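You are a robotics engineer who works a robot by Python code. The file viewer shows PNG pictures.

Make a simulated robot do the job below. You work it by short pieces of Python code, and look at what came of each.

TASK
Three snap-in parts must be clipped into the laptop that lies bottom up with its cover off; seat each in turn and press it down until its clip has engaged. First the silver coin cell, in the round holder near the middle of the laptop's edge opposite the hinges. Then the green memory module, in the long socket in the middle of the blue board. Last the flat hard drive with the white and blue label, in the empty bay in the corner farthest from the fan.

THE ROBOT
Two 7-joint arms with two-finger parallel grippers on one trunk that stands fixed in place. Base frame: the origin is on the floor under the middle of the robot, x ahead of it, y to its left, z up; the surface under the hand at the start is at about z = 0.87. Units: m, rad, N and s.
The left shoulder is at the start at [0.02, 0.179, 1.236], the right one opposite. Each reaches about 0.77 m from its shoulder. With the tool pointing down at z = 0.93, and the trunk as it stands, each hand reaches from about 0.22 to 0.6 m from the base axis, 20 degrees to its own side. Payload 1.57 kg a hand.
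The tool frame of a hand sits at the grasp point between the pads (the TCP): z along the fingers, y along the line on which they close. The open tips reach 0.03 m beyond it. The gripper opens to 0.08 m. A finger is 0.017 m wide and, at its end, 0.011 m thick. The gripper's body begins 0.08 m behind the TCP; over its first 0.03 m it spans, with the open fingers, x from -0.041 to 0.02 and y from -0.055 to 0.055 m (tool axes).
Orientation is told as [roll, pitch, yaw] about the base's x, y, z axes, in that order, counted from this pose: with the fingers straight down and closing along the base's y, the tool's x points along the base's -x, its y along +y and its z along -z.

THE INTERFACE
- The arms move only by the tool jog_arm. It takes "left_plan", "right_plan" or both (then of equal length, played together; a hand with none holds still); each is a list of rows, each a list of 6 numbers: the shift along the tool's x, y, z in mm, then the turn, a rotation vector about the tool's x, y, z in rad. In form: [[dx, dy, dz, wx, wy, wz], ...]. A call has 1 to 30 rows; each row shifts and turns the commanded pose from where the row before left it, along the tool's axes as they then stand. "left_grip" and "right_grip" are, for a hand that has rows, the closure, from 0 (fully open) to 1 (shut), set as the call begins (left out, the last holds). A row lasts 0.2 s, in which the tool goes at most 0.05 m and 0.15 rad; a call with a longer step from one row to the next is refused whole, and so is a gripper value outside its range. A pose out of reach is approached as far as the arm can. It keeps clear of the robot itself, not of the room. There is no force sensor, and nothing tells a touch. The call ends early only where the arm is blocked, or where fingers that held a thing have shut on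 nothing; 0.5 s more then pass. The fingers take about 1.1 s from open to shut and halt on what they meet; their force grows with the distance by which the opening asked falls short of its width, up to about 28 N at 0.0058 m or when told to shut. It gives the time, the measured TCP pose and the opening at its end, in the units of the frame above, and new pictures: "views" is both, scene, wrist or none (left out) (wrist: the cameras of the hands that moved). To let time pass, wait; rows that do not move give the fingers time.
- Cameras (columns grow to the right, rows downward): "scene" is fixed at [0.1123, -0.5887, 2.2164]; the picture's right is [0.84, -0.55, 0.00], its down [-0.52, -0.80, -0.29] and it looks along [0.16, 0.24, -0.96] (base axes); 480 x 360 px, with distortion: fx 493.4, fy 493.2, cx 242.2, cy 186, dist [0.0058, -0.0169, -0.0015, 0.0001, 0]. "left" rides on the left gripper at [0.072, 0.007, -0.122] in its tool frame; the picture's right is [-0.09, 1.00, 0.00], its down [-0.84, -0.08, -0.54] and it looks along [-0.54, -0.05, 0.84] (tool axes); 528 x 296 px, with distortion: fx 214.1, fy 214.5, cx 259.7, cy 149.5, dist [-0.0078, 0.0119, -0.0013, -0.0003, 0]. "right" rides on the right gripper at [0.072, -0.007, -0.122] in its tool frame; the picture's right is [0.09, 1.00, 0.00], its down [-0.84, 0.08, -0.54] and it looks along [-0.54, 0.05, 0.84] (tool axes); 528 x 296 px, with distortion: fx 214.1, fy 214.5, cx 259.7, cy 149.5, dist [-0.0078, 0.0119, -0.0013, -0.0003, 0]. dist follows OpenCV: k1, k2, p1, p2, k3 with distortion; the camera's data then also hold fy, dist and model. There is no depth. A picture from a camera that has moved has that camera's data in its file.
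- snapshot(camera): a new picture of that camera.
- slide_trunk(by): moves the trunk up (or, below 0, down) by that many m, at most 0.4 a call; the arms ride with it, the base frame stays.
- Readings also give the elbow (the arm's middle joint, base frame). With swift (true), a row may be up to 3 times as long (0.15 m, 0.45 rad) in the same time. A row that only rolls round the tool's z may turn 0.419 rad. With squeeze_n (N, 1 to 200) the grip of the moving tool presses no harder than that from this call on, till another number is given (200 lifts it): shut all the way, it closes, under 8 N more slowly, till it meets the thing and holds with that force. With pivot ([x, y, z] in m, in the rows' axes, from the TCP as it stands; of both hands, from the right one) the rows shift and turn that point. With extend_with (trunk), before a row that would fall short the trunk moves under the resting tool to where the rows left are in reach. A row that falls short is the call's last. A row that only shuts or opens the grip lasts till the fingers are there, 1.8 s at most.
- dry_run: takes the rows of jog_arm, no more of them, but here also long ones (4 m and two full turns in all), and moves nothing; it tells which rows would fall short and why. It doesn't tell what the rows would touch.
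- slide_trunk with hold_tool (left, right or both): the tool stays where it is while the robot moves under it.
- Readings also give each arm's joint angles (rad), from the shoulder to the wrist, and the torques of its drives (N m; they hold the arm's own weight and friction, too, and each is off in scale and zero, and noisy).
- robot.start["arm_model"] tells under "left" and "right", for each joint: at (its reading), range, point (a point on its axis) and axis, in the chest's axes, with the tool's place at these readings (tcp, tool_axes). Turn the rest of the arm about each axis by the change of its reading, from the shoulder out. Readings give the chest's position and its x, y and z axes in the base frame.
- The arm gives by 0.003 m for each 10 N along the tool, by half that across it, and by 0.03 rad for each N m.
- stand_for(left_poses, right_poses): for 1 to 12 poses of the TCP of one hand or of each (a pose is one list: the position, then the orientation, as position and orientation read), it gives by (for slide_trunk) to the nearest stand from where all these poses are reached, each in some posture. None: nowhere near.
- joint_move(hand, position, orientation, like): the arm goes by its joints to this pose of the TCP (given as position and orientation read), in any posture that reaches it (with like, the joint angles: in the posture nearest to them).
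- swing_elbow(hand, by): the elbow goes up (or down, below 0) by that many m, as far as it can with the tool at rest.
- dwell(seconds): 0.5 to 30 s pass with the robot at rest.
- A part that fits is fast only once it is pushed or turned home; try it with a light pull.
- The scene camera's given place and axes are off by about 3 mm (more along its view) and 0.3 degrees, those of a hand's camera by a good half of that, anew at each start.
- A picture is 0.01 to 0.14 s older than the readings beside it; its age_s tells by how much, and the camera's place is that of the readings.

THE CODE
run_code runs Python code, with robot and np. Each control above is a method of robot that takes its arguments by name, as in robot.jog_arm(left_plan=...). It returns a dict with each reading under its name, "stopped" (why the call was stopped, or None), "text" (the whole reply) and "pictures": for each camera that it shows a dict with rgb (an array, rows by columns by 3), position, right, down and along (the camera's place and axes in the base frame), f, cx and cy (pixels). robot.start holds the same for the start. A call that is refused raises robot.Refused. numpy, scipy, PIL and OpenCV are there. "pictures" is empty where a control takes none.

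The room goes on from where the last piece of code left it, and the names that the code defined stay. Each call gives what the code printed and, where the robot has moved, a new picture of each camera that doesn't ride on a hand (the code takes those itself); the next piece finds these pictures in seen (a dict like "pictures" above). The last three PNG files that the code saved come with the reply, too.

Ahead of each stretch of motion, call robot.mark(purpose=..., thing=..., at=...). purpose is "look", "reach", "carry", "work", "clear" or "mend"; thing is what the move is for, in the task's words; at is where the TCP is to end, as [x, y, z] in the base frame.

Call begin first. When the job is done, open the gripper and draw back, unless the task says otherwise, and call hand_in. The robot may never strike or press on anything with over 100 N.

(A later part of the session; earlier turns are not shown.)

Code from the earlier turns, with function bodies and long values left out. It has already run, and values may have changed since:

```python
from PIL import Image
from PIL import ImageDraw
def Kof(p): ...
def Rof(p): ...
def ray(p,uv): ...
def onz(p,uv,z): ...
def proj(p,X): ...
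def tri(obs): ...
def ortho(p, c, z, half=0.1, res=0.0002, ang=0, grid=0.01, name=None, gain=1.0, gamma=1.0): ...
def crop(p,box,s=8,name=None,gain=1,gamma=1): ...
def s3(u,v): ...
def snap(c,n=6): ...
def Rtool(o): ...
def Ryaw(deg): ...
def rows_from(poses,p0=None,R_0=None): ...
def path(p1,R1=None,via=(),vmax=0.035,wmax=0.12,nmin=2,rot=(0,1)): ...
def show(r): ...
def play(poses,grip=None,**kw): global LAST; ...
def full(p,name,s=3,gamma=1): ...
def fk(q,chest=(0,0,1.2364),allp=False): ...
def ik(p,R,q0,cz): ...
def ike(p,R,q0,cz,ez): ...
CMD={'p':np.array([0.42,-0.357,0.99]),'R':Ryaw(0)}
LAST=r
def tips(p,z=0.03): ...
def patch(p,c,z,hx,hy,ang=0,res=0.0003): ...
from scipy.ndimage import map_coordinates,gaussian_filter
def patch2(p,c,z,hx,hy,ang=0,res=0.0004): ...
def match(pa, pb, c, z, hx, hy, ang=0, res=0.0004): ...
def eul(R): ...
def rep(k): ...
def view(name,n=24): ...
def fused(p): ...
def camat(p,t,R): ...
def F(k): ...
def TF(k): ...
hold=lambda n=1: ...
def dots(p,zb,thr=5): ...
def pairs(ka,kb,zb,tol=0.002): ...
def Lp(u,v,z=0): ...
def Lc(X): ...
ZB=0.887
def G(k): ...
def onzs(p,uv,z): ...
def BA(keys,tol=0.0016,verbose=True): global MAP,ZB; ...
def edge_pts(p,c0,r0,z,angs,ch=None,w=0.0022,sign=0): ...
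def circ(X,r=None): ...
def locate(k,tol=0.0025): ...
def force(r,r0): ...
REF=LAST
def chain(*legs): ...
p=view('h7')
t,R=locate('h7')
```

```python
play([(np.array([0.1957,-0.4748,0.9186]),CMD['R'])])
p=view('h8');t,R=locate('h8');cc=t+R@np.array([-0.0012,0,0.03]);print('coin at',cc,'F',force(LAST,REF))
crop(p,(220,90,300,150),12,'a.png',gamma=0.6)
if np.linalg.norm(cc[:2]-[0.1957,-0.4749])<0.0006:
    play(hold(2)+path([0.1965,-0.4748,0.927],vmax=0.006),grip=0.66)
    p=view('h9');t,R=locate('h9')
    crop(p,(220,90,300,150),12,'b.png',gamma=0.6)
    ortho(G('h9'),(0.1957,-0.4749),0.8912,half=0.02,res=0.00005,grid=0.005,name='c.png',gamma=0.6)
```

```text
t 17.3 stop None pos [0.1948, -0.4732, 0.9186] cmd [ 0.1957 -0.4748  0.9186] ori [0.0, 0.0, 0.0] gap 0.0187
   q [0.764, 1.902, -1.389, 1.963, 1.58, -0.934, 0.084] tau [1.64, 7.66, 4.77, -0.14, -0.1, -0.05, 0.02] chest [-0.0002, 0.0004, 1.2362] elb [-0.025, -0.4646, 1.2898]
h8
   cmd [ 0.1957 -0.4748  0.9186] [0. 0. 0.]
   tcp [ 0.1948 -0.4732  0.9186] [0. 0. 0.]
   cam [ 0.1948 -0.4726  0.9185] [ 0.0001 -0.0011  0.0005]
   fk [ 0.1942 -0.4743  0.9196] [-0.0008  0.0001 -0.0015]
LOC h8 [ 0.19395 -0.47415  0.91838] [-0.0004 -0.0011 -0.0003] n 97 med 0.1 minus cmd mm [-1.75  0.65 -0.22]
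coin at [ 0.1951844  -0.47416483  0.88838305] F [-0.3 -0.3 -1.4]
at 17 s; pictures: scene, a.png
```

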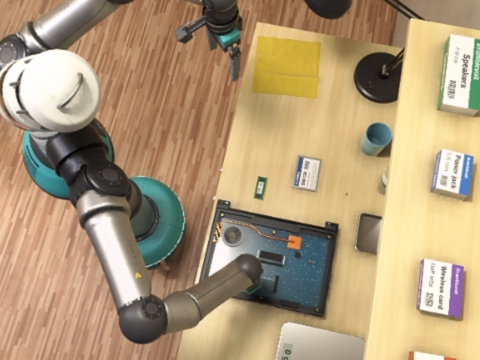

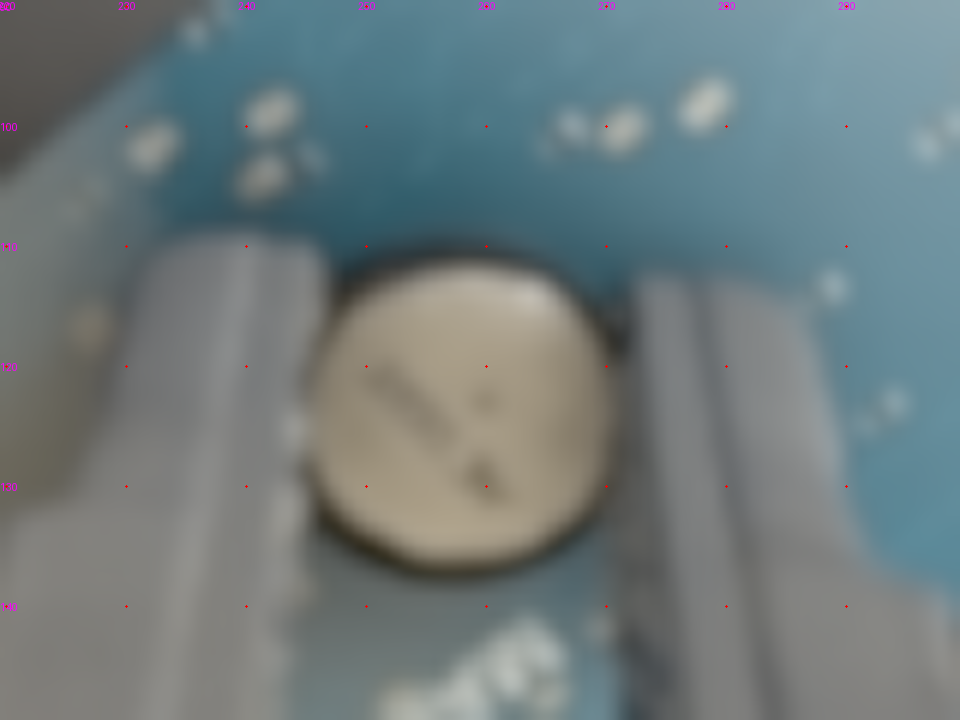

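```python
play([(np.array([0.1959,-0.4755,0.9186]),CMD['R'])])
p=view('h8');t,R=locate('h8');cc=t+R@np.array([-0.0012,0,0.03]);print('coin at',cc,'F',force(LAST,REF))
crop(p,(220,90,300,150),12,'a.png',gamma=0.6)
if np.linalg.norm(cc[:2]-[0.1957,-0.4749])<0.0008:
    play(hold(3)+path([0.1965,-0.4750,0.927],vmax=0.006),grip=0.66)
    p=view('h9');t,R=locate('h9')
    crop(p,(220,90,300,150),12,'b.png',gamma=0.6)
    ortho(G('h9'),(0.1957,-0.4749),0.8912,half=0.02,res=0.00005,grid=0.005,name='c.png',gamma=0.6)
```

```text
t 17.9 stop None pos [0.1952, -0.4753, 0.9178] cmd [ 0.1959 -0.4755  0.9186] ori [0.0, 0.0, 0.0] gap 0.0187
   q [0.764, 1.899, -1.388, 1.955, 1.585, -0.935, 0.077] tau [2.19, 8.32, 4.47, -0.53, 0.01, 0.07, -0.02] chest [-0.0002, 0.0004, 1.2362] elb [-0.0257, -0.4629, 1.2862]
h8
   cmd [ 0.1959 -0.4755  0.9186] [0. 0. 0.]
   tcp [ 0.1952 -0.4753  0.9178] [0. 0. 0.]
   cam [ 0.1958 -0.4749  0.9175] [ 0.0008 -0.0006  0.0021]
   fk [ 0.195  -0.4756  0.9194] [ 0.0004  0.     -0.0016]
LOC h8 [ 0.19479 -0.4756   0.91838] [ 0.0002 -0.0001 -0.0001] n 101 med 0.113 minus cmd mm [-1.11 -0.1  -0.22]
coin at [ 0.19599014 -0.47559588  0.88838028] F [ 0.   0.5 -2.4]
t 19.6 stop None pos [0.1959, -0.4748, 0.928] cmd [ 0.1965 -0.475   0.927 ] ori [0.0, 0.0, 0.0] gap 0.0276
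   q [0.77, 1.915, -1.368, 1.965, 1.599, -0.958, 0.072] tau [1.9, 7.66, 4.7, -0.66, 0.08, 0.01, -0.03] chest [-0.0001, 0.0004, 1.2362] elb [-0.0264, -0.4625, 1.2894]
h9
   cmd [ 0.1965 -0.475   0.927 ] [0. 0. 0.]
   tcp [ 0.1959 -0.4748  0.928 ] [0. 0. 0.]
   cam [ 0.1957 -0.4771  0.9268] [-0.0007 -0.002   0.0018]
   fk [ 0.1958 -0.4758  0.9283] [-0.0003 -0.0004 -0.003 ]
LOC h9 [ 0.1955  -0.47568  0.92724] [-0.0006 -0.0007 -0.0003] n 121 med 0.129 minus cmd mm [-1.   -0.68  0.24]
at 20 s; pictures: scene, a.png, b.png, c.png
```

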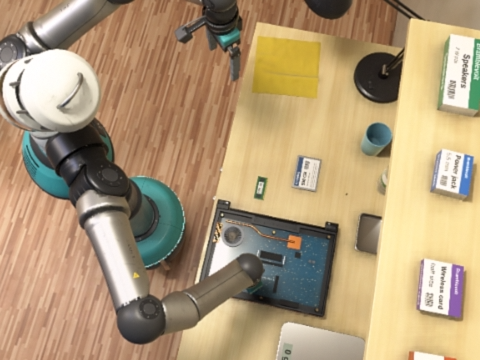

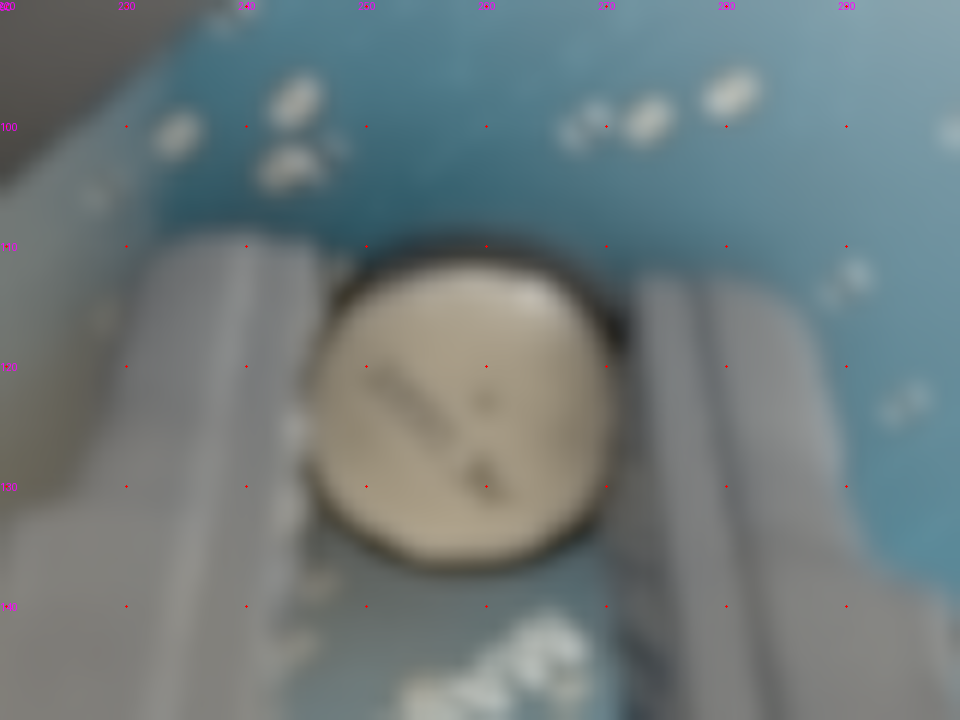

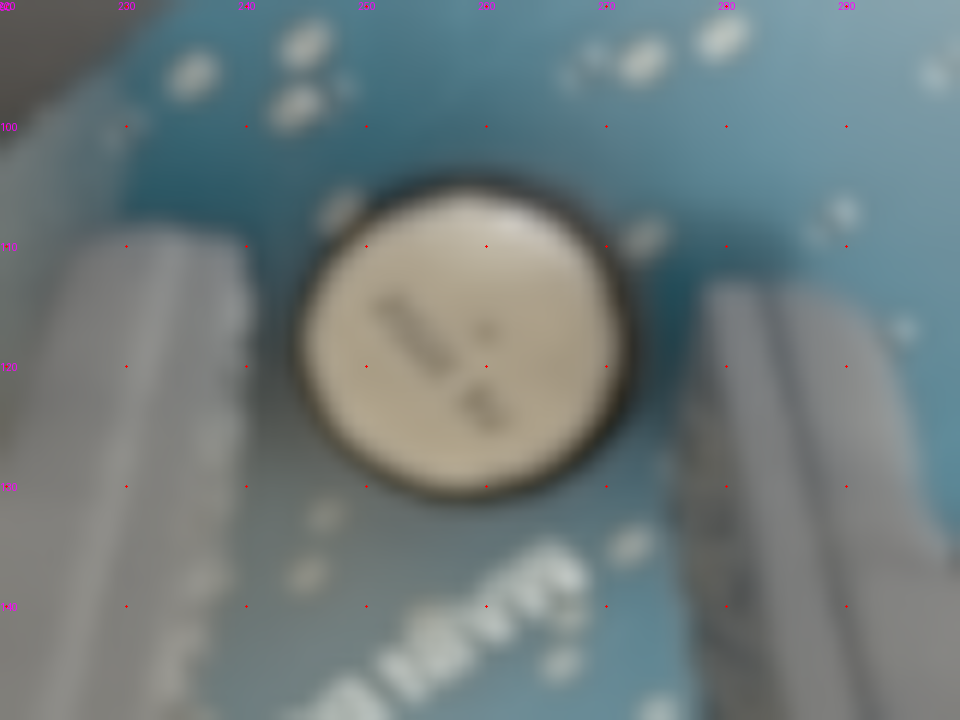

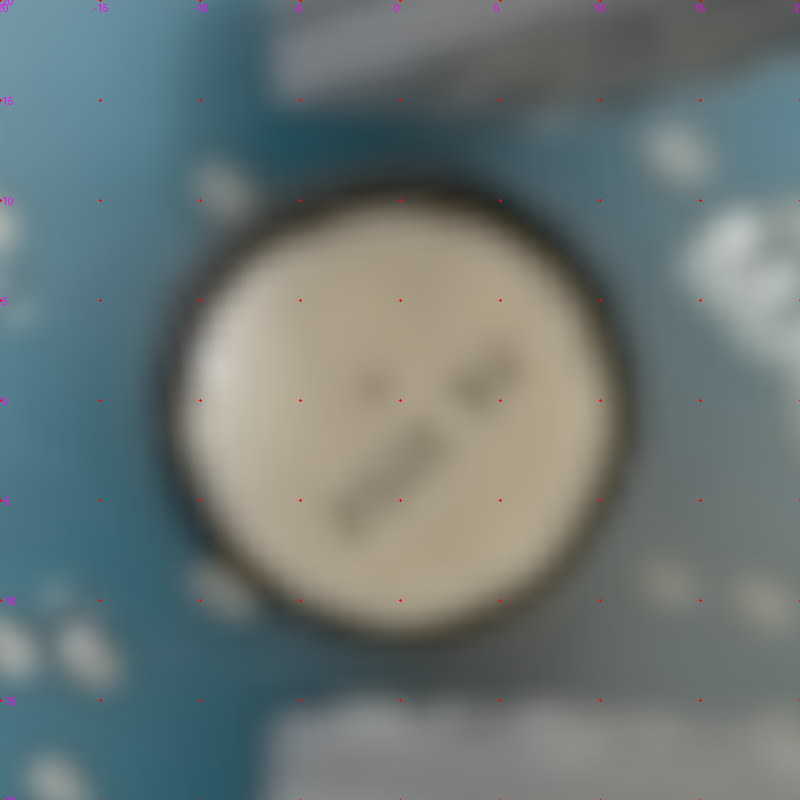

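```python
robot.mark(purpose='work',thing='silver coin cell',at=[0.1958,-0.4755,0.9212])
play(hold(3)+path([0.1967,-0.4753,0.9205],vmax=0.004),grip=1.0,squeeze_n=16)
p=view('h10');t,R=locate('h10');print('F',force(LAST,REF))
crop(p,(220,90,300,150),12,'a.png',gamma=0.6)
play(path([0.1967,-0.4753,0.9110],vmax=0.004)+hold(2))
p=view('h11');t,R=locate('h11');print('F',force(LAST,REF))
crop(p,(220,90,300,150),12,'b.png',gamma=0.6)
```

```text
t 22.0 stop None pos [0.1961, -0.4749, 0.9218] cmd [ 0.1967 -0.4753  0.9205] ori [0.0, -0.001, 0.0] gap 0.0002
   q [0.764, 1.902, -1.379, 1.957, 1.59, -0.941, 0.075] tau [1.01, 7.27, 3.6, -0.39, -0.23, 0.04, -0.01] chest [0.0005, 0.0006, 1.2357] elb [-0.0235, -0.4637, 1.2876]
h10
   cmd [ 0.1967 -0.4753  0.9205] [0. 0. 0.]
   tcp [ 0.1961 -0.4749  0.9218] [ 0.    -0.001  0.   ]
   cam [ 0.1962 -0.4748  0.9219] [-0.0001 -0.0038 -0.0017]
   fk [ 0.1963 -0.4754  0.9221] [ 0.0009 -0.0021 -0.0009]
LOC h10 [ 0.19578 -0.47571  0.92149] [-0.0005 -0.0025 -0.001 ] n 117 med 0.099 minus cmd mm [-0.92 -0.41  0.99]
F [-0.   0.6  2.6]
t 23.2 stop None pos [0.1968, -0.4747, 0.9219] cmd [ 0.1967 -0.4753  0.9205] ori [0.001, 0.001, -0.001] gap 0.0002
   q [0.763, 1.899, -1.372, 1.955, 1.593, -0.949, 0.075] tau [1.56, 7.51, 4.32, -1.19, -0.45, 0.39, 0.06] chest [0.0006, 0.0002, 1.2354] elb [-0.0222, -0.4644, 1.2864]
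h11
   cmd [ 0.1967 -0.4753  0.9205] [0. 0. 0.]
   tcp [ 0.1968 -0.4747  0.9219] [ 0.001  0.001 -0.001]
   cam [ 0.1962 -0.4754  0.9216] [ 0.0024  0.0023 -0.001 ]
   fk [ 0.1975 -0.475   0.9229] [ 0.0022  0.0003 -0.0005]
LOC h11 [ 0.19645 -0.47525  0.92162] [ 0.0018  0.0029 -0.0006] n 121 med 0.107 minus cmd mm [-0.25  0.05  1.12]
F [-1.7  2.3  2.7]
at 23 s; pictures: scene, a.png, b.png
```

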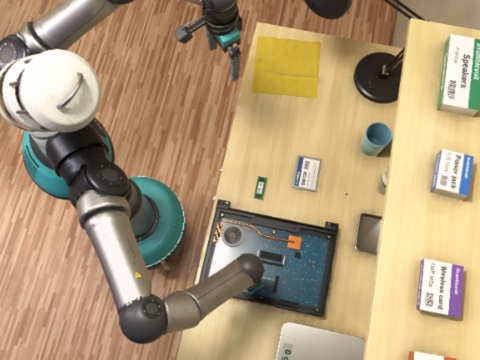

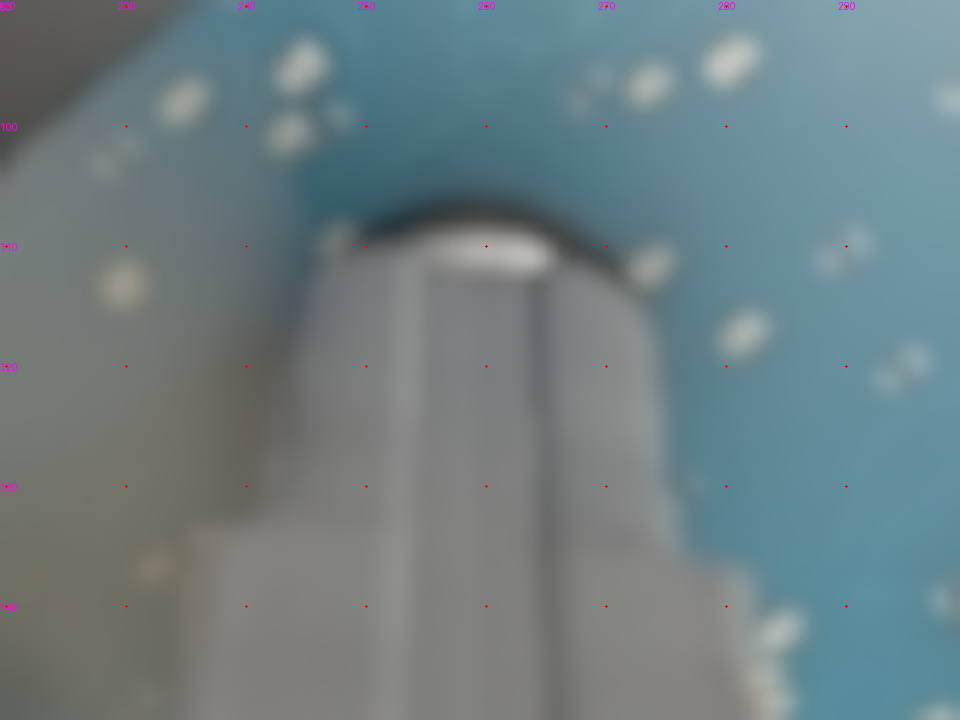

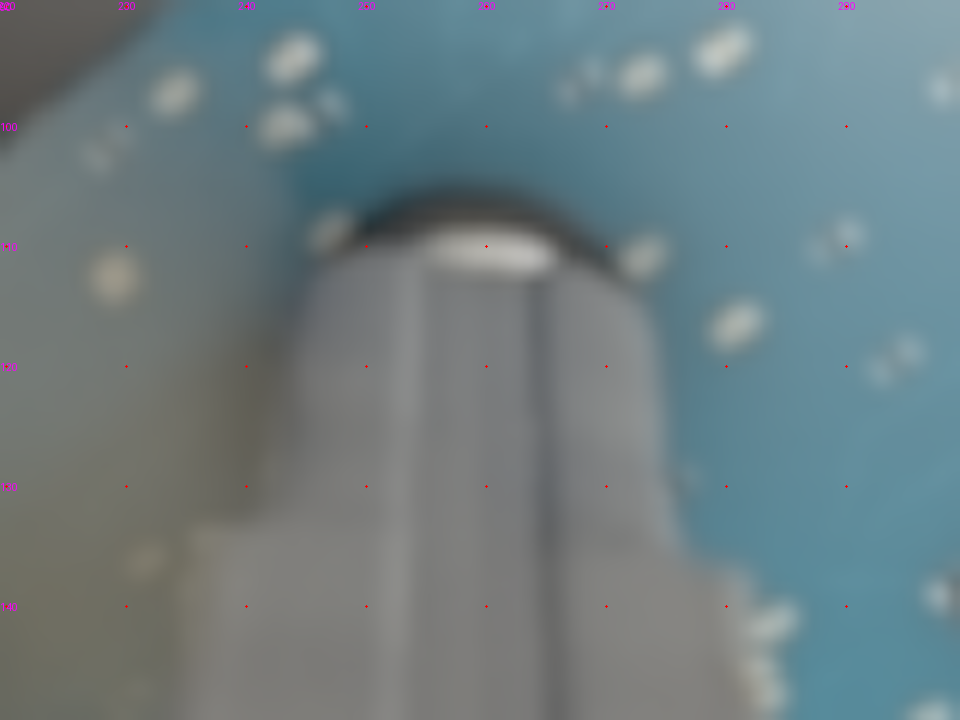

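```python
def stay(ps,n): return ps+[ps[-1]]*n
play(stay(path([0.1967,-0.4753,0.9095],vmax=0.004),2))
p=view('h12');t,R=locate('h12');print('F',force(LAST,REF))
crop(p,(220,90,300,150),12,'b.png',gamma=0.6)
```

```text
t 24.5 stop None pos [0.1969, -0.4742, 0.9217] cmd [ 0.1967 -0.4753  0.9095] ori [-0.004, -0.002, -0.004] gap 0.0002
   q [0.757, 1.897, -1.372, 1.953, 1.587, -0.941, 0.082] tau [-1.01, 2.55, -0.15, 0.12, -0.26, 0.91, 0.02] chest [-0.0017, 0.0008, 1.2362] elb [-0.0212, -0.4657, 1.2876]
h12
   cmd [ 0.1967 -0.4753  0.9095] [0. 0. 0.]
   tcp [ 0.1969 -0.4742  0.9217] [-0.004 -0.002 -0.004]
   cam [ 0.197  -0.4747  0.9209] [-0.0032 -0.0039 -0.0013]
   fk [ 0.1978 -0.4759  0.9215] [-0.0017 -0.0021 -0.0043]
LOC h12 [ 0.19662 -0.47479  0.92132] [-0.0041 -0.0036 -0.0025] n 125 med 0.106 minus cmd mm [-0.08  0.51 11.82]
F [-2.9  0.4 21.9]
at 25 s; pictures: scene, b.png
```

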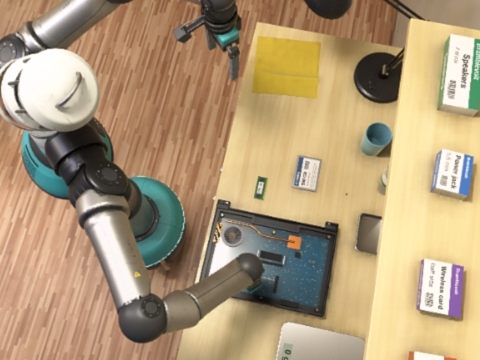

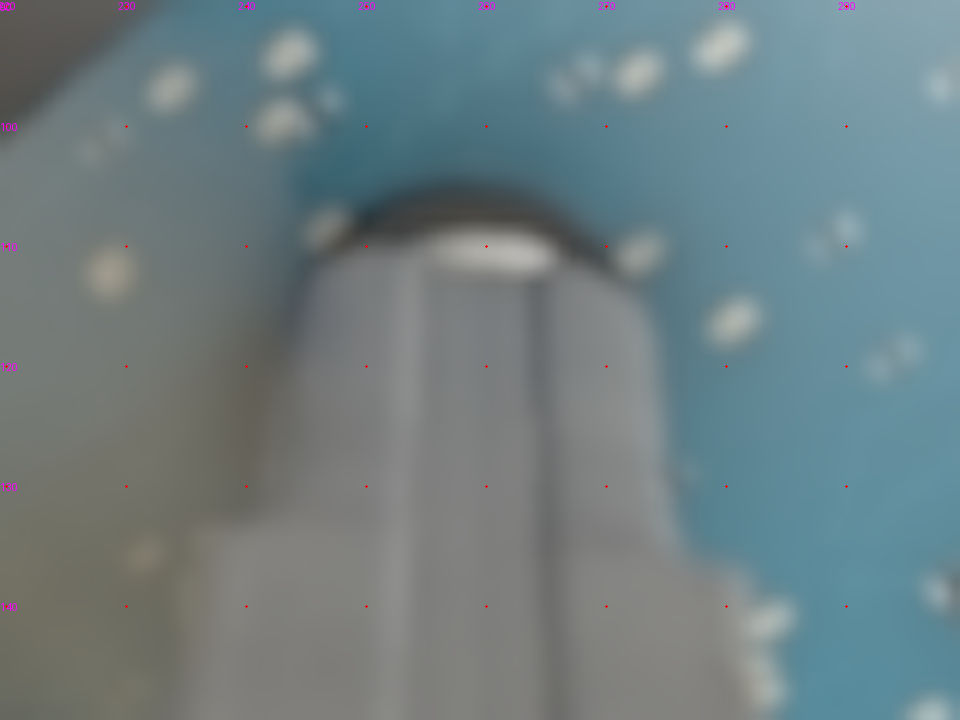

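```python
play(path([0.1970,-0.4748,0.9265],vmax=0.008))
play(hold(1),grip=0.66)
p=view('h13');t,R=locate('h13')
crop(p,(220,90,300,150),12,'b.png',gamma=0.6)
ortho(G('h13'),(0.1957,-0.4749),0.8912,half=0.02,res=0.00005,grid=0.005,name='c.png',gamma=0.6)
for k in('h9','h13'):
    X=edge_pts(G(k),(0.196,-0.4752),0.0105,0.8912,list(range(0,360,10)),ch=[1,0,0],sign=-1);print(circ(X)[0])
```

```text
t 25.6 stop None pos [0.1977, -0.4746, 0.9268] cmd [ 0.197  -0.4748  0.9265] ori [-0.001, -0.004, -0.001] gap 0.0002
   q [0.761, 1.913, -1.358, 1.967, 1.599, -0.956, 0.077] tau [2.16, 8.63, 4.72, -0.15, 0.02, -0.02, 0.08] chest [0.0006, 0.0008, 1.2349] elb [-0.0242, -0.4642, 1.2911]
t 26.3 stop None pos [0.1964, -0.4736, 0.9275] cmd [ 0.197  -0.4748  0.9265] ori [-0.001, -0.004, -0.001] gap 0.0268
   q [0.761, 1.915, -1.358, 1.969, 1.599, -0.956, 0.077] tau [1.89, 7.82, 4.67, -0.13, -0.02, 0.03, -0.02] chest [0.0005, 0.0009, 1.2349] elb [-0.0249, -0.4647, 1.2918]
h13
   cmd [ 0.197  -0.4748  0.9265] [0. 0. 0.]
   tcp [ 0.1964 -0.4736  0.9275] [-0.001 -0.004 -0.001]
   cam [ 0.1982 -0.4738  0.9273] [-0.0006 -0.0028 -0.0001]
   fk [ 0.197  -0.4745  0.929 ] [-0.0002 -0.0026 -0.0023]
LOC h13 [ 0.19644 -0.4745   0.92755] [-0.0008 -0.001  -0.0004] n 120 med 0.119 minus cmd mm [-0.56  0.3   1.05]
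[ 195.60647783 -475.63735933   10.26035853]
[ 196.40912302 -474.62573599   10.20445757]
at 26 s; pictures: scene, b.png, c.png
```

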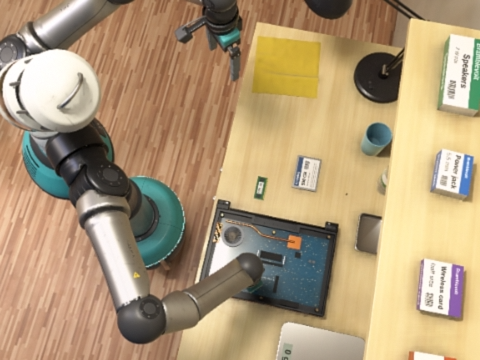

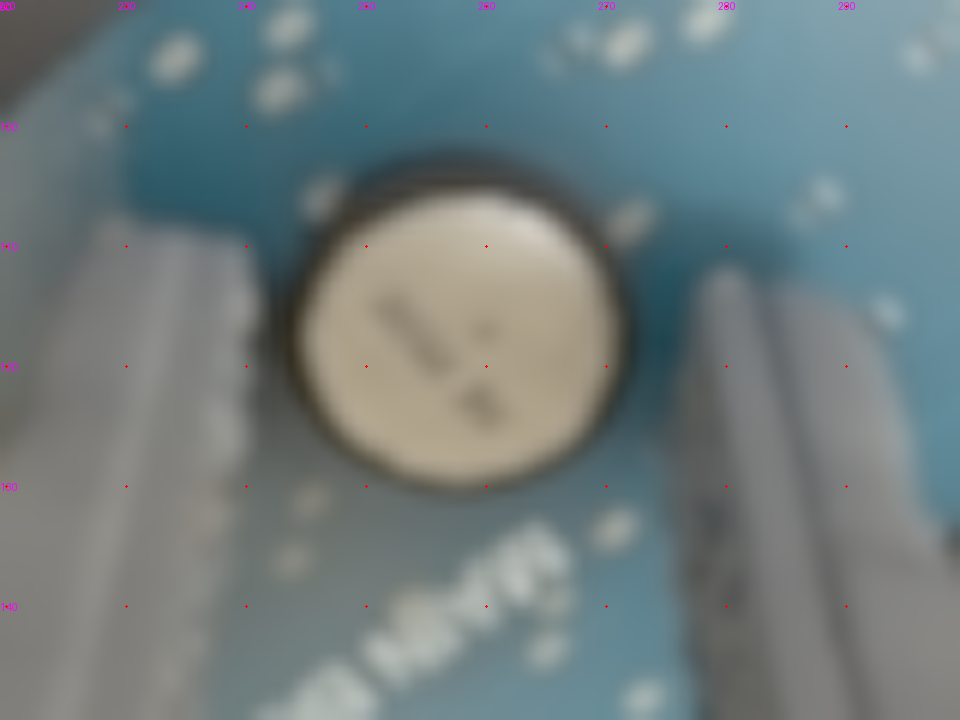

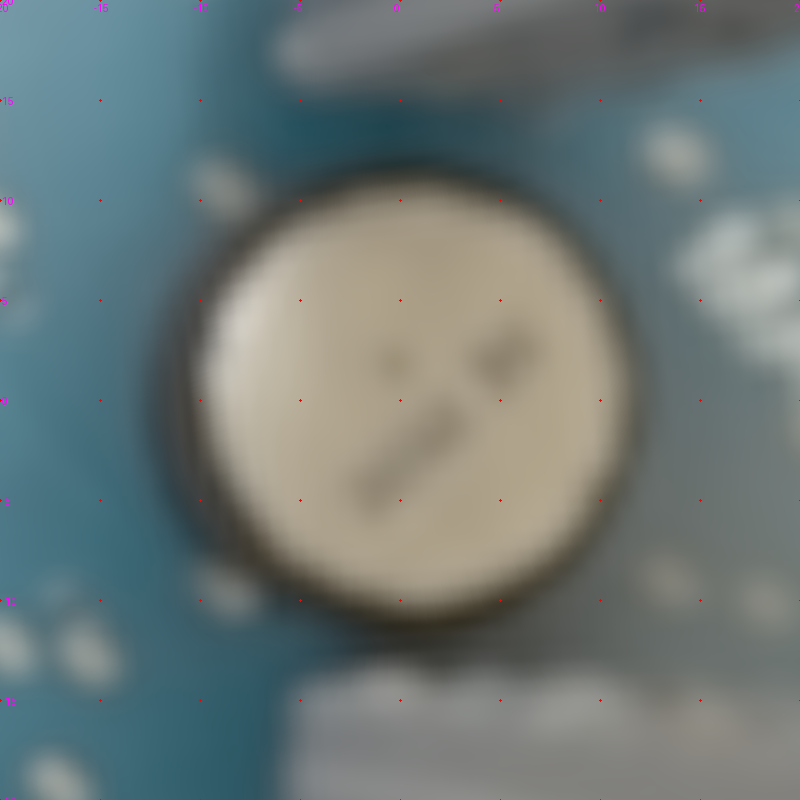

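```python
robot.mark(purpose='work',thing='silver coin cell',at=[0.1964,-0.4746,0.919])
play(path([0.1970,-0.4747,0.9186],vmax=0.005))
play(hold(1),grip=1.0,squeeze_n=8)
p=view('h14');t,R=locate('h14');print('F',force(LAST,REF))
crop(p,(220,90,300,150),12,'a.png',gamma=0.6)
play(path([0.1970,-0.4747,0.9210],vmax=0.005))
p=view('h15');t,R=locate('h15');print('F',force(LAST,REF))
crop(p,(220,90,300,150),12,'b.png',gamma=0.6)
for k in('h14','h15'):
    print(k,match(G('h13'),G(k),(0.1975,-0.4752),0.8912,0.005,0.005,res=0.0002)[2:])
```

```text
t 27.0 stop None pos [0.1979, -0.4744, 0.9195] cmd [ 0.197  -0.4747  0.9186] ori [-0.001, -0.002, -0.001] gap 0.0268
   q [0.752, 1.894, -1.37, 1.953, 1.587, -0.939, 0.082] tau [1.68, 8.35, 4.51, -0.29, -0.1, 0.08, 0.05] chest [0.0006, 0.0008, 1.2349] elb [-0.0208, -0.4624, 1.2856]
t 28.0 stop None pos [0.1978, -0.4742, 0.9196] cmd [ 0.197  -0.4747  0.9186] ori [-0.001, -0.002, -0.001] gap 0.0189
   q [0.752, 1.895, -1.37, 1.955, 1.587, -0.939, 0.082] tau [2.01, 8.31, 4.46, -0.31, -0.1, 0.01, 0.03] chest [0.0005, 0.0009, 1.2349] elb [-0.0208, -0.4624, 1.2856]
h14
   cmd [ 0.197  -0.4747  0.9186] [0. 0. 0.]
   tcp [ 0.1978 -0.4742  0.9196] [-0.001 -0.002 -0.001]
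   cam [ 0.1985 -0.4743  0.9192] [-0.0001 -0.0014  0.0007]
   fk [ 0.1978 -0.4745  0.9206] [ 0.0006 -0.0009 -0.0008]
LOC h14 [ 0.19725 -0.47464  0.91894] [-0.0003  0.0001 -0.0005] n 107 med 0.115 minus cmd mm [0.25 0.06 0.34]
F [ 0.3  0.2 -2.5]
t 28.7 stop None pos [0.1954, -0.4752, 0.9205] cmd [ 0.197  -0.4747  0.921 ] ori [-0.001, -0.002, -0.001] gap 0.0189
   q [0.752, 1.899, -1.368, 1.955, 1.59, -0.941, 0.08] tau [1.97, 8.55, 4.39, 0.21, -0.13, -0.07, 0.04] chest [0.0005, 0.0009, 1.235] elb [-0.0212, -0.4636, 1.286]
h15
   cmd [ 0.197  -0.4747  0.921 ] [0. 0. 0.]
   tcp [ 0.1954 -0.4752  0.9205] [-0.001 -0.002 -0.001]
   cam [ 0.1971 -0.4747  0.9202] [ 0.0007 -0.0003  0.0002]
   fk [ 0.1973 -0.4755  0.9219] [-0.0005 -0.0006 -0.0028]
LOC h15 [ 0.19675 -0.47513  0.92023] [ 0.0003 -0.     -0.0006] n 110 med 0.111 minus cmd mm [-0.25 -0.43 -0.77]
F [ 1.2 -0.8 -4.1]
h14 (np.float64(0.9141463521773948), array([0.12735193, 0.0688573 ]))
h15 (np.float64(0.9045824587444934), array([ 0.23687005, -0.35228032]))
at 29 s; pictures: scene, a.png, b.png
```

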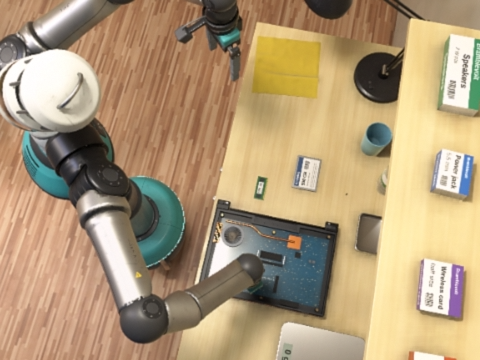

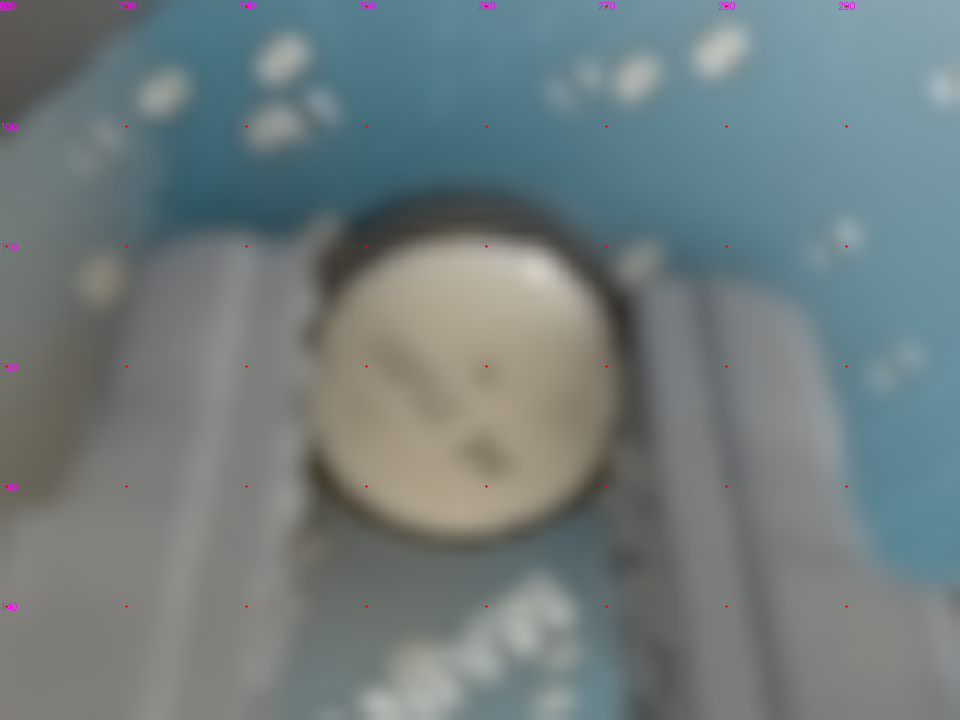

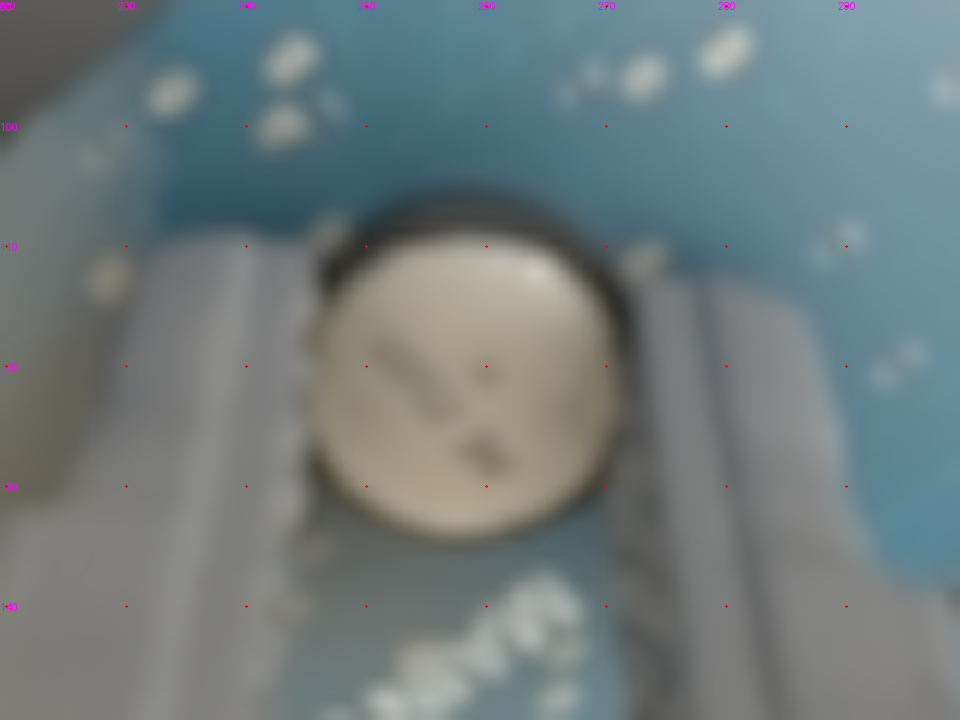

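```python
robot.mark(purpose='clear',thing='silver coin cell',at=[0.1968,-0.475,0.921])
play(hold(1),grip=0.66)
p=view('h16',40);t,R=locate('h16');print('F',force(LAST,REF))
crop(p,(220,90,300,150),12,'a.png',gamma=0.6)
ortho(G('h16'),(0.1957,-0.4749),0.8912,half=0.02,res=0.00005,grid=0.005,name='c.png',gamma=0.6)
for k in('h3','h4','h5','h8','h9','h14','h15','h16'):
    print(k,match(G('h13'),G(k),(0.1975,-0.4752),0.8912,0.005,0.005,res=0.0002)[2:],match(G('h13'),G(k),(0.178,-0.4752),ZB,0.004,0.022,res=0.0003)[2:])
for k in('h9','h13','h16'):
    X=edge_pts(G(k),(0.196,-0.4752),0.0105,0.8912,list(range(0,360,10)),ch=[1,0,0],sign=-1);print(circ(X)[0])
```

```text
t 29.3 stop None pos [0.1955, -0.4752, 0.9207] cmd [ 0.197  -0.4747  0.921 ] ori [-0.001, -0.002, -0.001] gap 0.027
   q [0.752, 1.899, -1.368, 1.957, 1.59, -0.941, 0.08] tau [1.71, 8.2, 4.33, -0.25, -0.01, 0.03, 0.05] chest [0.0005, 0.0009, 1.2349] elb [-0.0212, -0.4636, 1.286]
h16
   cmd [ 0.197  -0.4747  0.921 ] [0. 0. 0.]
   tcp [ 0.1955 -0.4752  0.9207] [-0.001 -0.002 -0.001]
   cam [ 0.1972 -0.4746  0.9203] [ 0.0005 -0.0003  0.0003]
   fk [ 0.1972 -0.4747  0.9219] [ 0.0007 -0.0005 -0.0012]
LOC h16 [ 0.19691 -0.47507  0.92027] [-0.0007 -0.0012 -0.0011] n 112 med 0.11 minus cmd mm [-0.09 -0.37 -0.73]
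F [ 0.5  0.  -2. ]
h3 (np.float64(0.9190006990209924), array([-0.58489181, -0.87575336])) (np.float64(0.9533128889809225), array([ 0.03945808, -0.05944356]))
h4 (np.float64(0.9148761650252026), array([-0.78688192, -0.8092554 ])) (np.float64(0.9594172917958205), array([ 0.03410867, -0.04409234]))
h5 (np.float64(0.9130924012372325), array([-0.82741164, -0.81740668])) (np.float64(0.9607352691798335), array([ 0.03317618, -0.0638756 ]))
h8 (np.float64(0.9129943745026309), array([-0.7949431 , -0.88588151])) (np.float64(0.9555710609438113), array([ 0.005168  , -0.02564851]))
h9 (np.float64(0.9917377119513068), array([-1.01672048, -1.11430874])) (np.float64(0.9852572509289316), array([-0.00598233, -0.01960038]))
h14 (np.float64(0.9141463521773948), array([0.12735193, 0.0688573 ])) (np.float64(0.9695266169174518), array([ 0.08715457, -0.0753374 ]))
h15 (np.float64(0.9045824587444934), array([ 0.23687005, -0.35228032])) (np.float64(0.9788560107046999), array([-0.00069962, -0.04147368]))
h16 (np.float64(0.9777405433959777), array([-0.40616331, -0.48539563])) (np.float64(0.9653741377460149), array([ 0.0453269 , -0.02551038]))
[ 195.60647783 -475.63735933   10.26035853]
[ 196.40912302 -474.62573599   10.20445757]
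[ 196.0815606  -475.12328215   10.20530813]
at 29 s; pictures: scene, a.png, c.png
```

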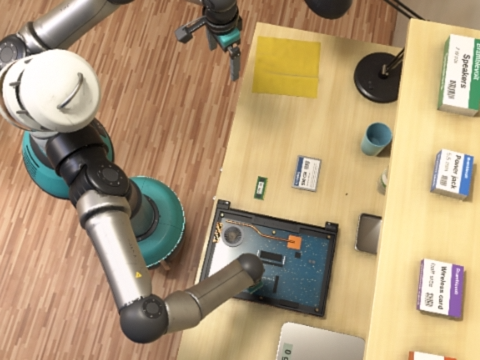

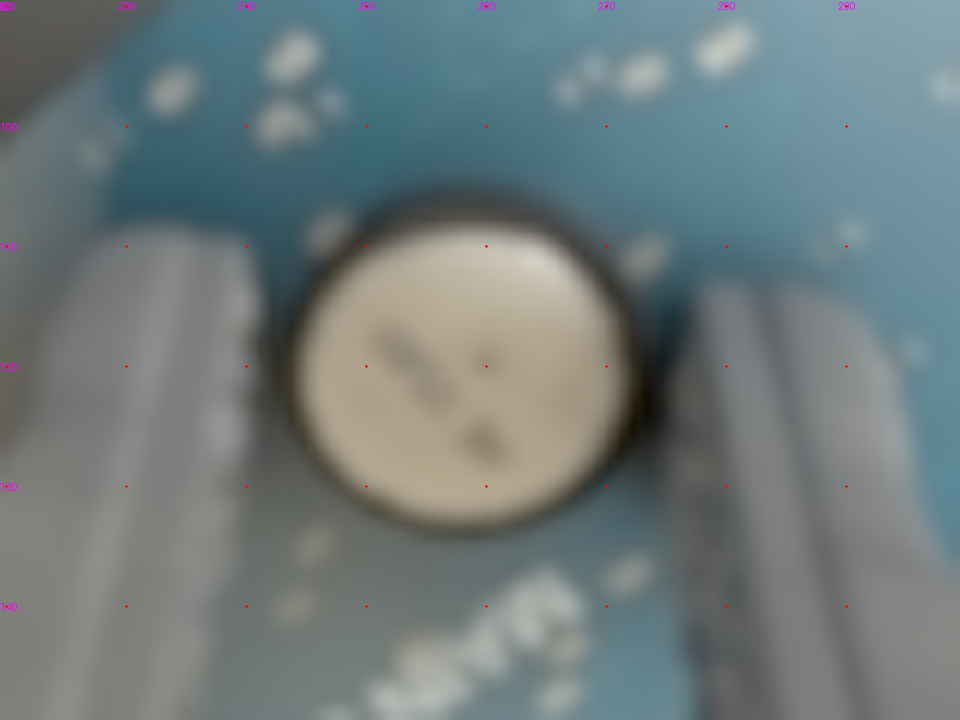

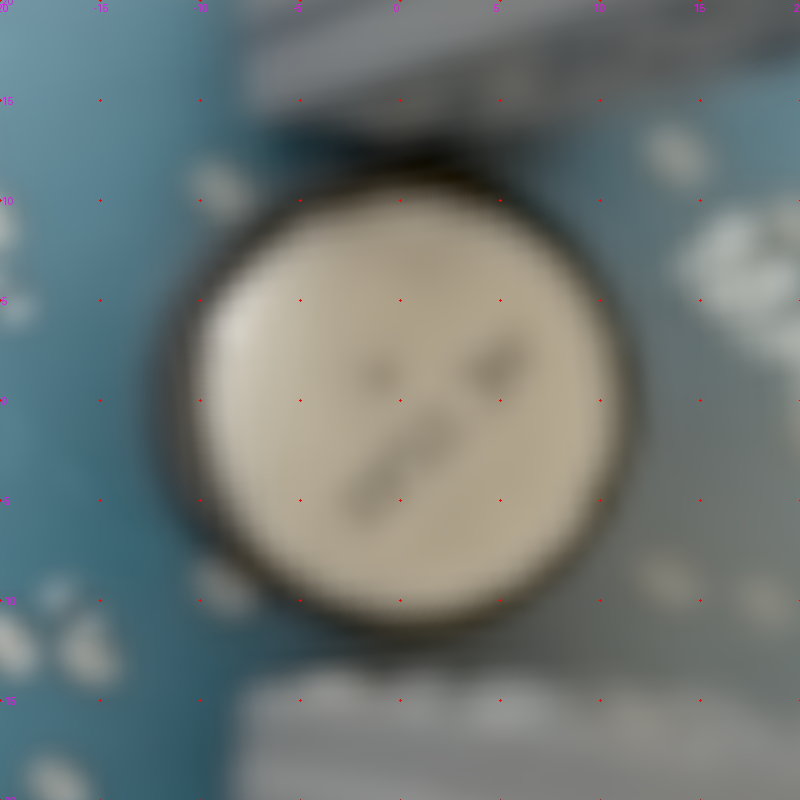

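```python
ims=[]
for k in('h1','h2','h3','h5','h9','h10','h11','h12','h13','h14','h15','h16'):
    I=ortho(G(k),(0.1957,-0.4749),0.891,half=0.018,res=0.0001,grid=0.005,gamma=0.6);ImageDraw.Draw(I).text((20,20),k,fill=(255,255,0));ims.append(np.array(I))
Image.fromarray(np.vstack([np.hstack(ims[i:i+4]) for i in(0,4,8)])).save('a.png')
yy=np.arange(-15,15.01,0.5)
for k in('h1','h9','h13','h16'):
    c=G(k);rows=[]
    for x in np.arange(-3,2.1,0.5):
        uv=proj(c,np.c_[np.full(len(yy),0.196+x/1000),-0.4749+yy/1000,np.full(len(yy),0.891)])
        rows.append([map_coordinates(c['rgb'][...,ch].astype(float),[uv[:,1],uv[:,0]],order=3) for ch in(0,2)])
    m=np.mean(rows,0);print(k)
    for ch in(0,1):
        print('  -y',np.round(m[ch][:15][::-1]));print('  +y',np.round(m[ch][-15:]))
print(yy[-15:])
```

```text
h1
  -y [26. 26. 26. 26. 26. 26. 27. 29. 31. 33. 34. 35. 35. 35. 37.]
  +y [25. 24. 23. 22. 22. 24. 28. 35. 42. 48. 50. 50. 50. 50. 51.]
  -y [21. 21. 22. 22. 23. 26. 29. 35. 41. 46. 49. 51. 53. 54. 55.]
  +y [ 20.  20.  20.  21.  24.  30.  41.  56.  71.  84.  92.  96.  98.  99. 100.]
h9
  -y [131. 132. 132. 128. 118.  98.  70.  43.  27.  23.  24.  24.  25.  33.  48.]
  +y [111.  97.  76.  51.  30.  18.  15.  15.  14.  13.  12.  13.  18.  24.  31.]
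  -y [91. 92. 92. 91. 85. 71. 51. 33. 25. 27. 32. 33. 34. 41. 54.]
  +y [80. 71. 55. 36. 20. 14. 17. 23. 27. 30. 32. 33. 35. 38. 41.]
h13
  -y [131. 125. 112.  90.  62.  36.  20.  16.  17.  19.  29.  47.  68.  84.  91.]
  +y [123. 120. 112.  98.  77.  52.  30.  16.  12.  12.  12.  11.  11.  15.  21.]
  -y [92. 89. 80. 64. 43. 23. 13. 14. 17. 21. 30. 47. 68. 83. 90.]
  +y [86. 84. 81. 71. 56. 38. 25. 20. 25. 32. 36. 38. 38. 38. 40.]
h16
  -y [134. 133. 128. 115.  91.  61.  34.  19.  17.  19.  25.  38.  58.  75.  86.]
  +y [117. 110.  97.  76.  50.  27.  13.   7.   5.   6.  11.  20.  31.  37.  41.]
  -y [94. 95. 93. 84. 66. 43. 22. 13. 14. 18. 24. 37. 56. 73. 84.]
  +y [83. 79. 70. 53. 34. 16.  7.  4.  4.  6. 12. 21. 30. 37. 40.]
[ 8.   8.5  9.   9.5 10.  10.5 11.  11.5 12.  12.5 13.  13.5 14.  14.5 15. ]
at 29 s; pictures: a.png
```

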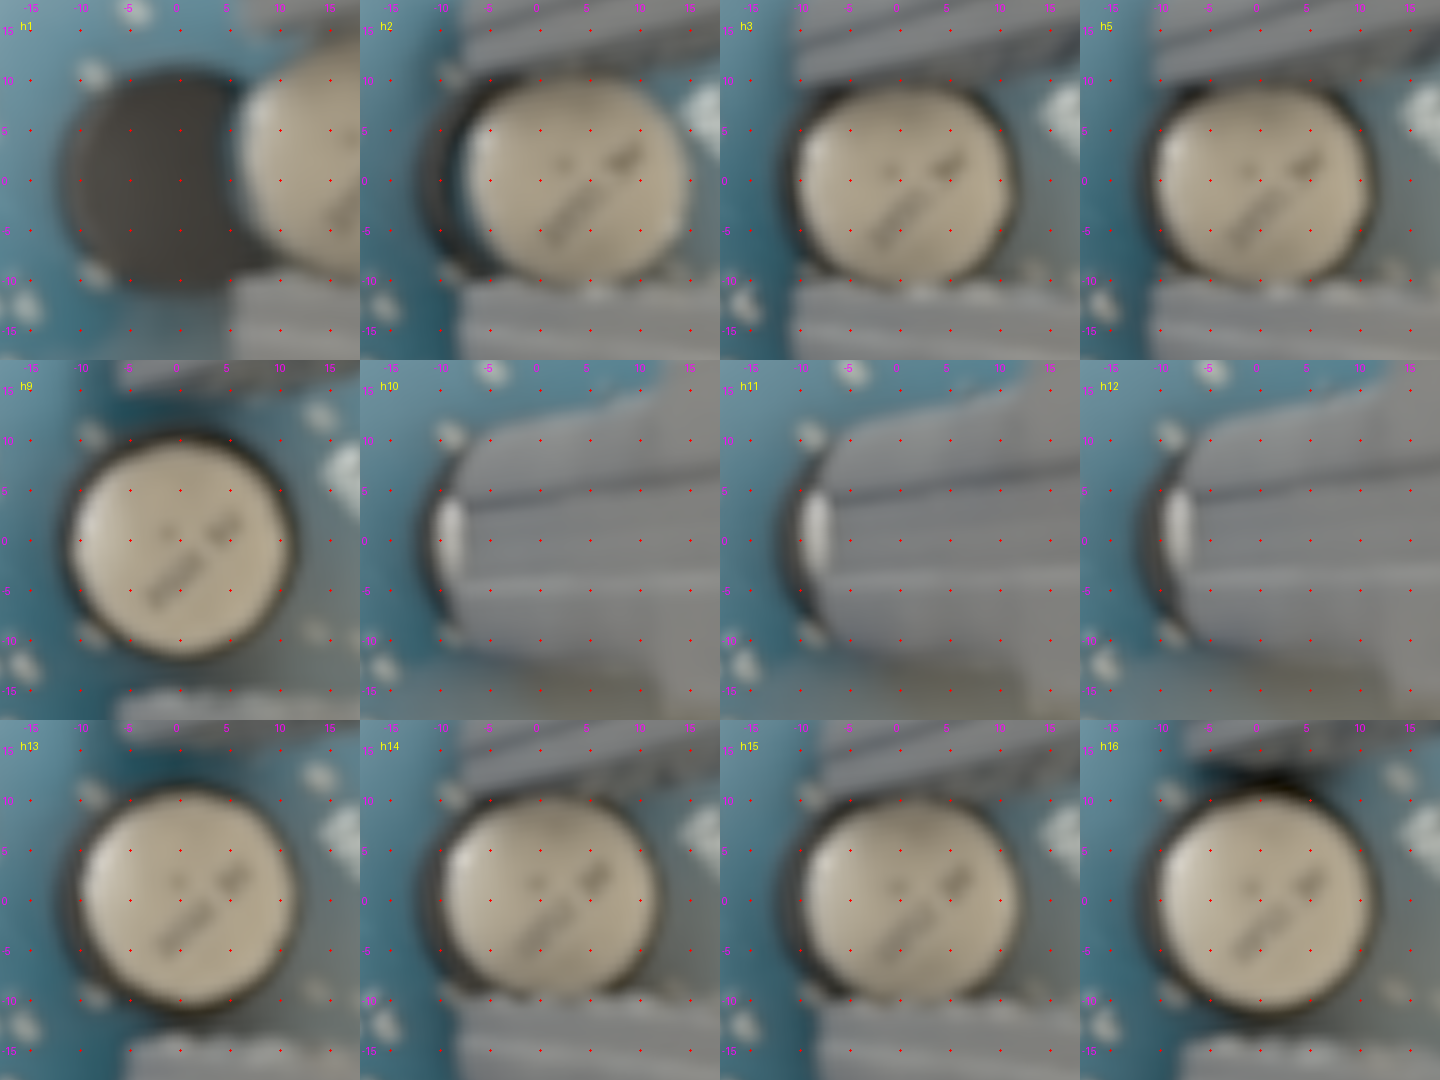

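```python
robot.mark(purpose='mend',thing='silver coin cell',at=[0.1962,-0.4749,0.9194])
play([(np.array([0.1964,-0.4748,0.9195]),CMD['R'])])
p=view('h17',12);t,R=locate('h17')
play(hold(1),grip=1.0,squeeze_n=200)
p=view('h18');t,R=locate('h18')
crop(p,(220,90,300,150),12,'a.png',gamma=0.6)
d=match(G('h13'),G('h18'),(0.1975,-0.4752),0.8912,0.005,0.005,res=0.0002)[3];print(d)
COFF=R.T@(np.array([0.1965+d[0]/1000,-0.47465+d[1]/1000,0.88835])-t);print('coin bottom in tool',COFF)
```

```text
t 29.8 stop None pos [0.1955, -0.4754, 0.9205] cmd [ 0.1964 -0.4748  0.9195] ori [-0.001, -0.002, -0.001] gap 0.027
   q [0.75, 1.901, -1.374, 1.957, 1.588, -0.934, 0.079] tau [1.37, 7.89, 4.33, -0.79, 0.04, 0.13, 0.01] chest [0.0005, 0.0009, 1.2349] elb [-0.0239, -0.4637, 1.2896]
h17
   cmd [ 0.1964 -0.4748  0.9195] [0. 0. 0.]
   tcp [ 0.1955 -0.4754  0.9205] [-0.001 -0.002 -0.001]
   cam [ 0.1957 -0.4741  0.918 ] [ 0.0001 -0.0012 -0.001 ]
   fk [ 0.1955 -0.4754  0.9206] [-0.0005  0.0001 -0.0018]
LOC h17 [ 0.1955  -0.47526  0.91927] [-0.0003 -0.0021 -0.0011] n 110 med 0.111 minus cmd mm [-0.9  -0.46 -0.23]
t 30.5 stop None pos [0.1972, -0.4755, 0.9209] cmd [ 0.1964 -0.4748  0.9195] ori [-0.001, -0.004, -0.001] gap 0.0003
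   q [0.752, 1.904, -1.37, 1.958, 1.593, -0.937, 0.075] tau [0.91, 7.6, 3.4, -0.12, -0.16, -0.04, 0.07] chest [0.0001, 0.001, 1.2357] elb [-0.0231, -0.4616, 1.2887]
h18
   cmd [ 0.1964 -0.4748  0.9195] [0. 0. 0.]
   tcp [ 0.1972 -0.4755  0.9209] [-0.001 -0.004 -0.001]
   cam [ 0.197  -0.4759  0.9221] [ 0.0006 -0.0035 -0.0014]
   fk [ 0.1963 -0.4754  0.9225] [ 0.0008 -0.0023 -0.0011]
LOC h18 [ 0.19577 -0.47528  0.92169] [-0.0012 -0.0013 -0.0006] n 121 med 0.102 minus cmd mm [-0.63 -0.48  2.19]
[-3.1284346  -1.85564922]
coin bottom in tool [ 0.0024449  -0.00118721  0.03334152]
at 31 s; pictures: scene, a.png
```

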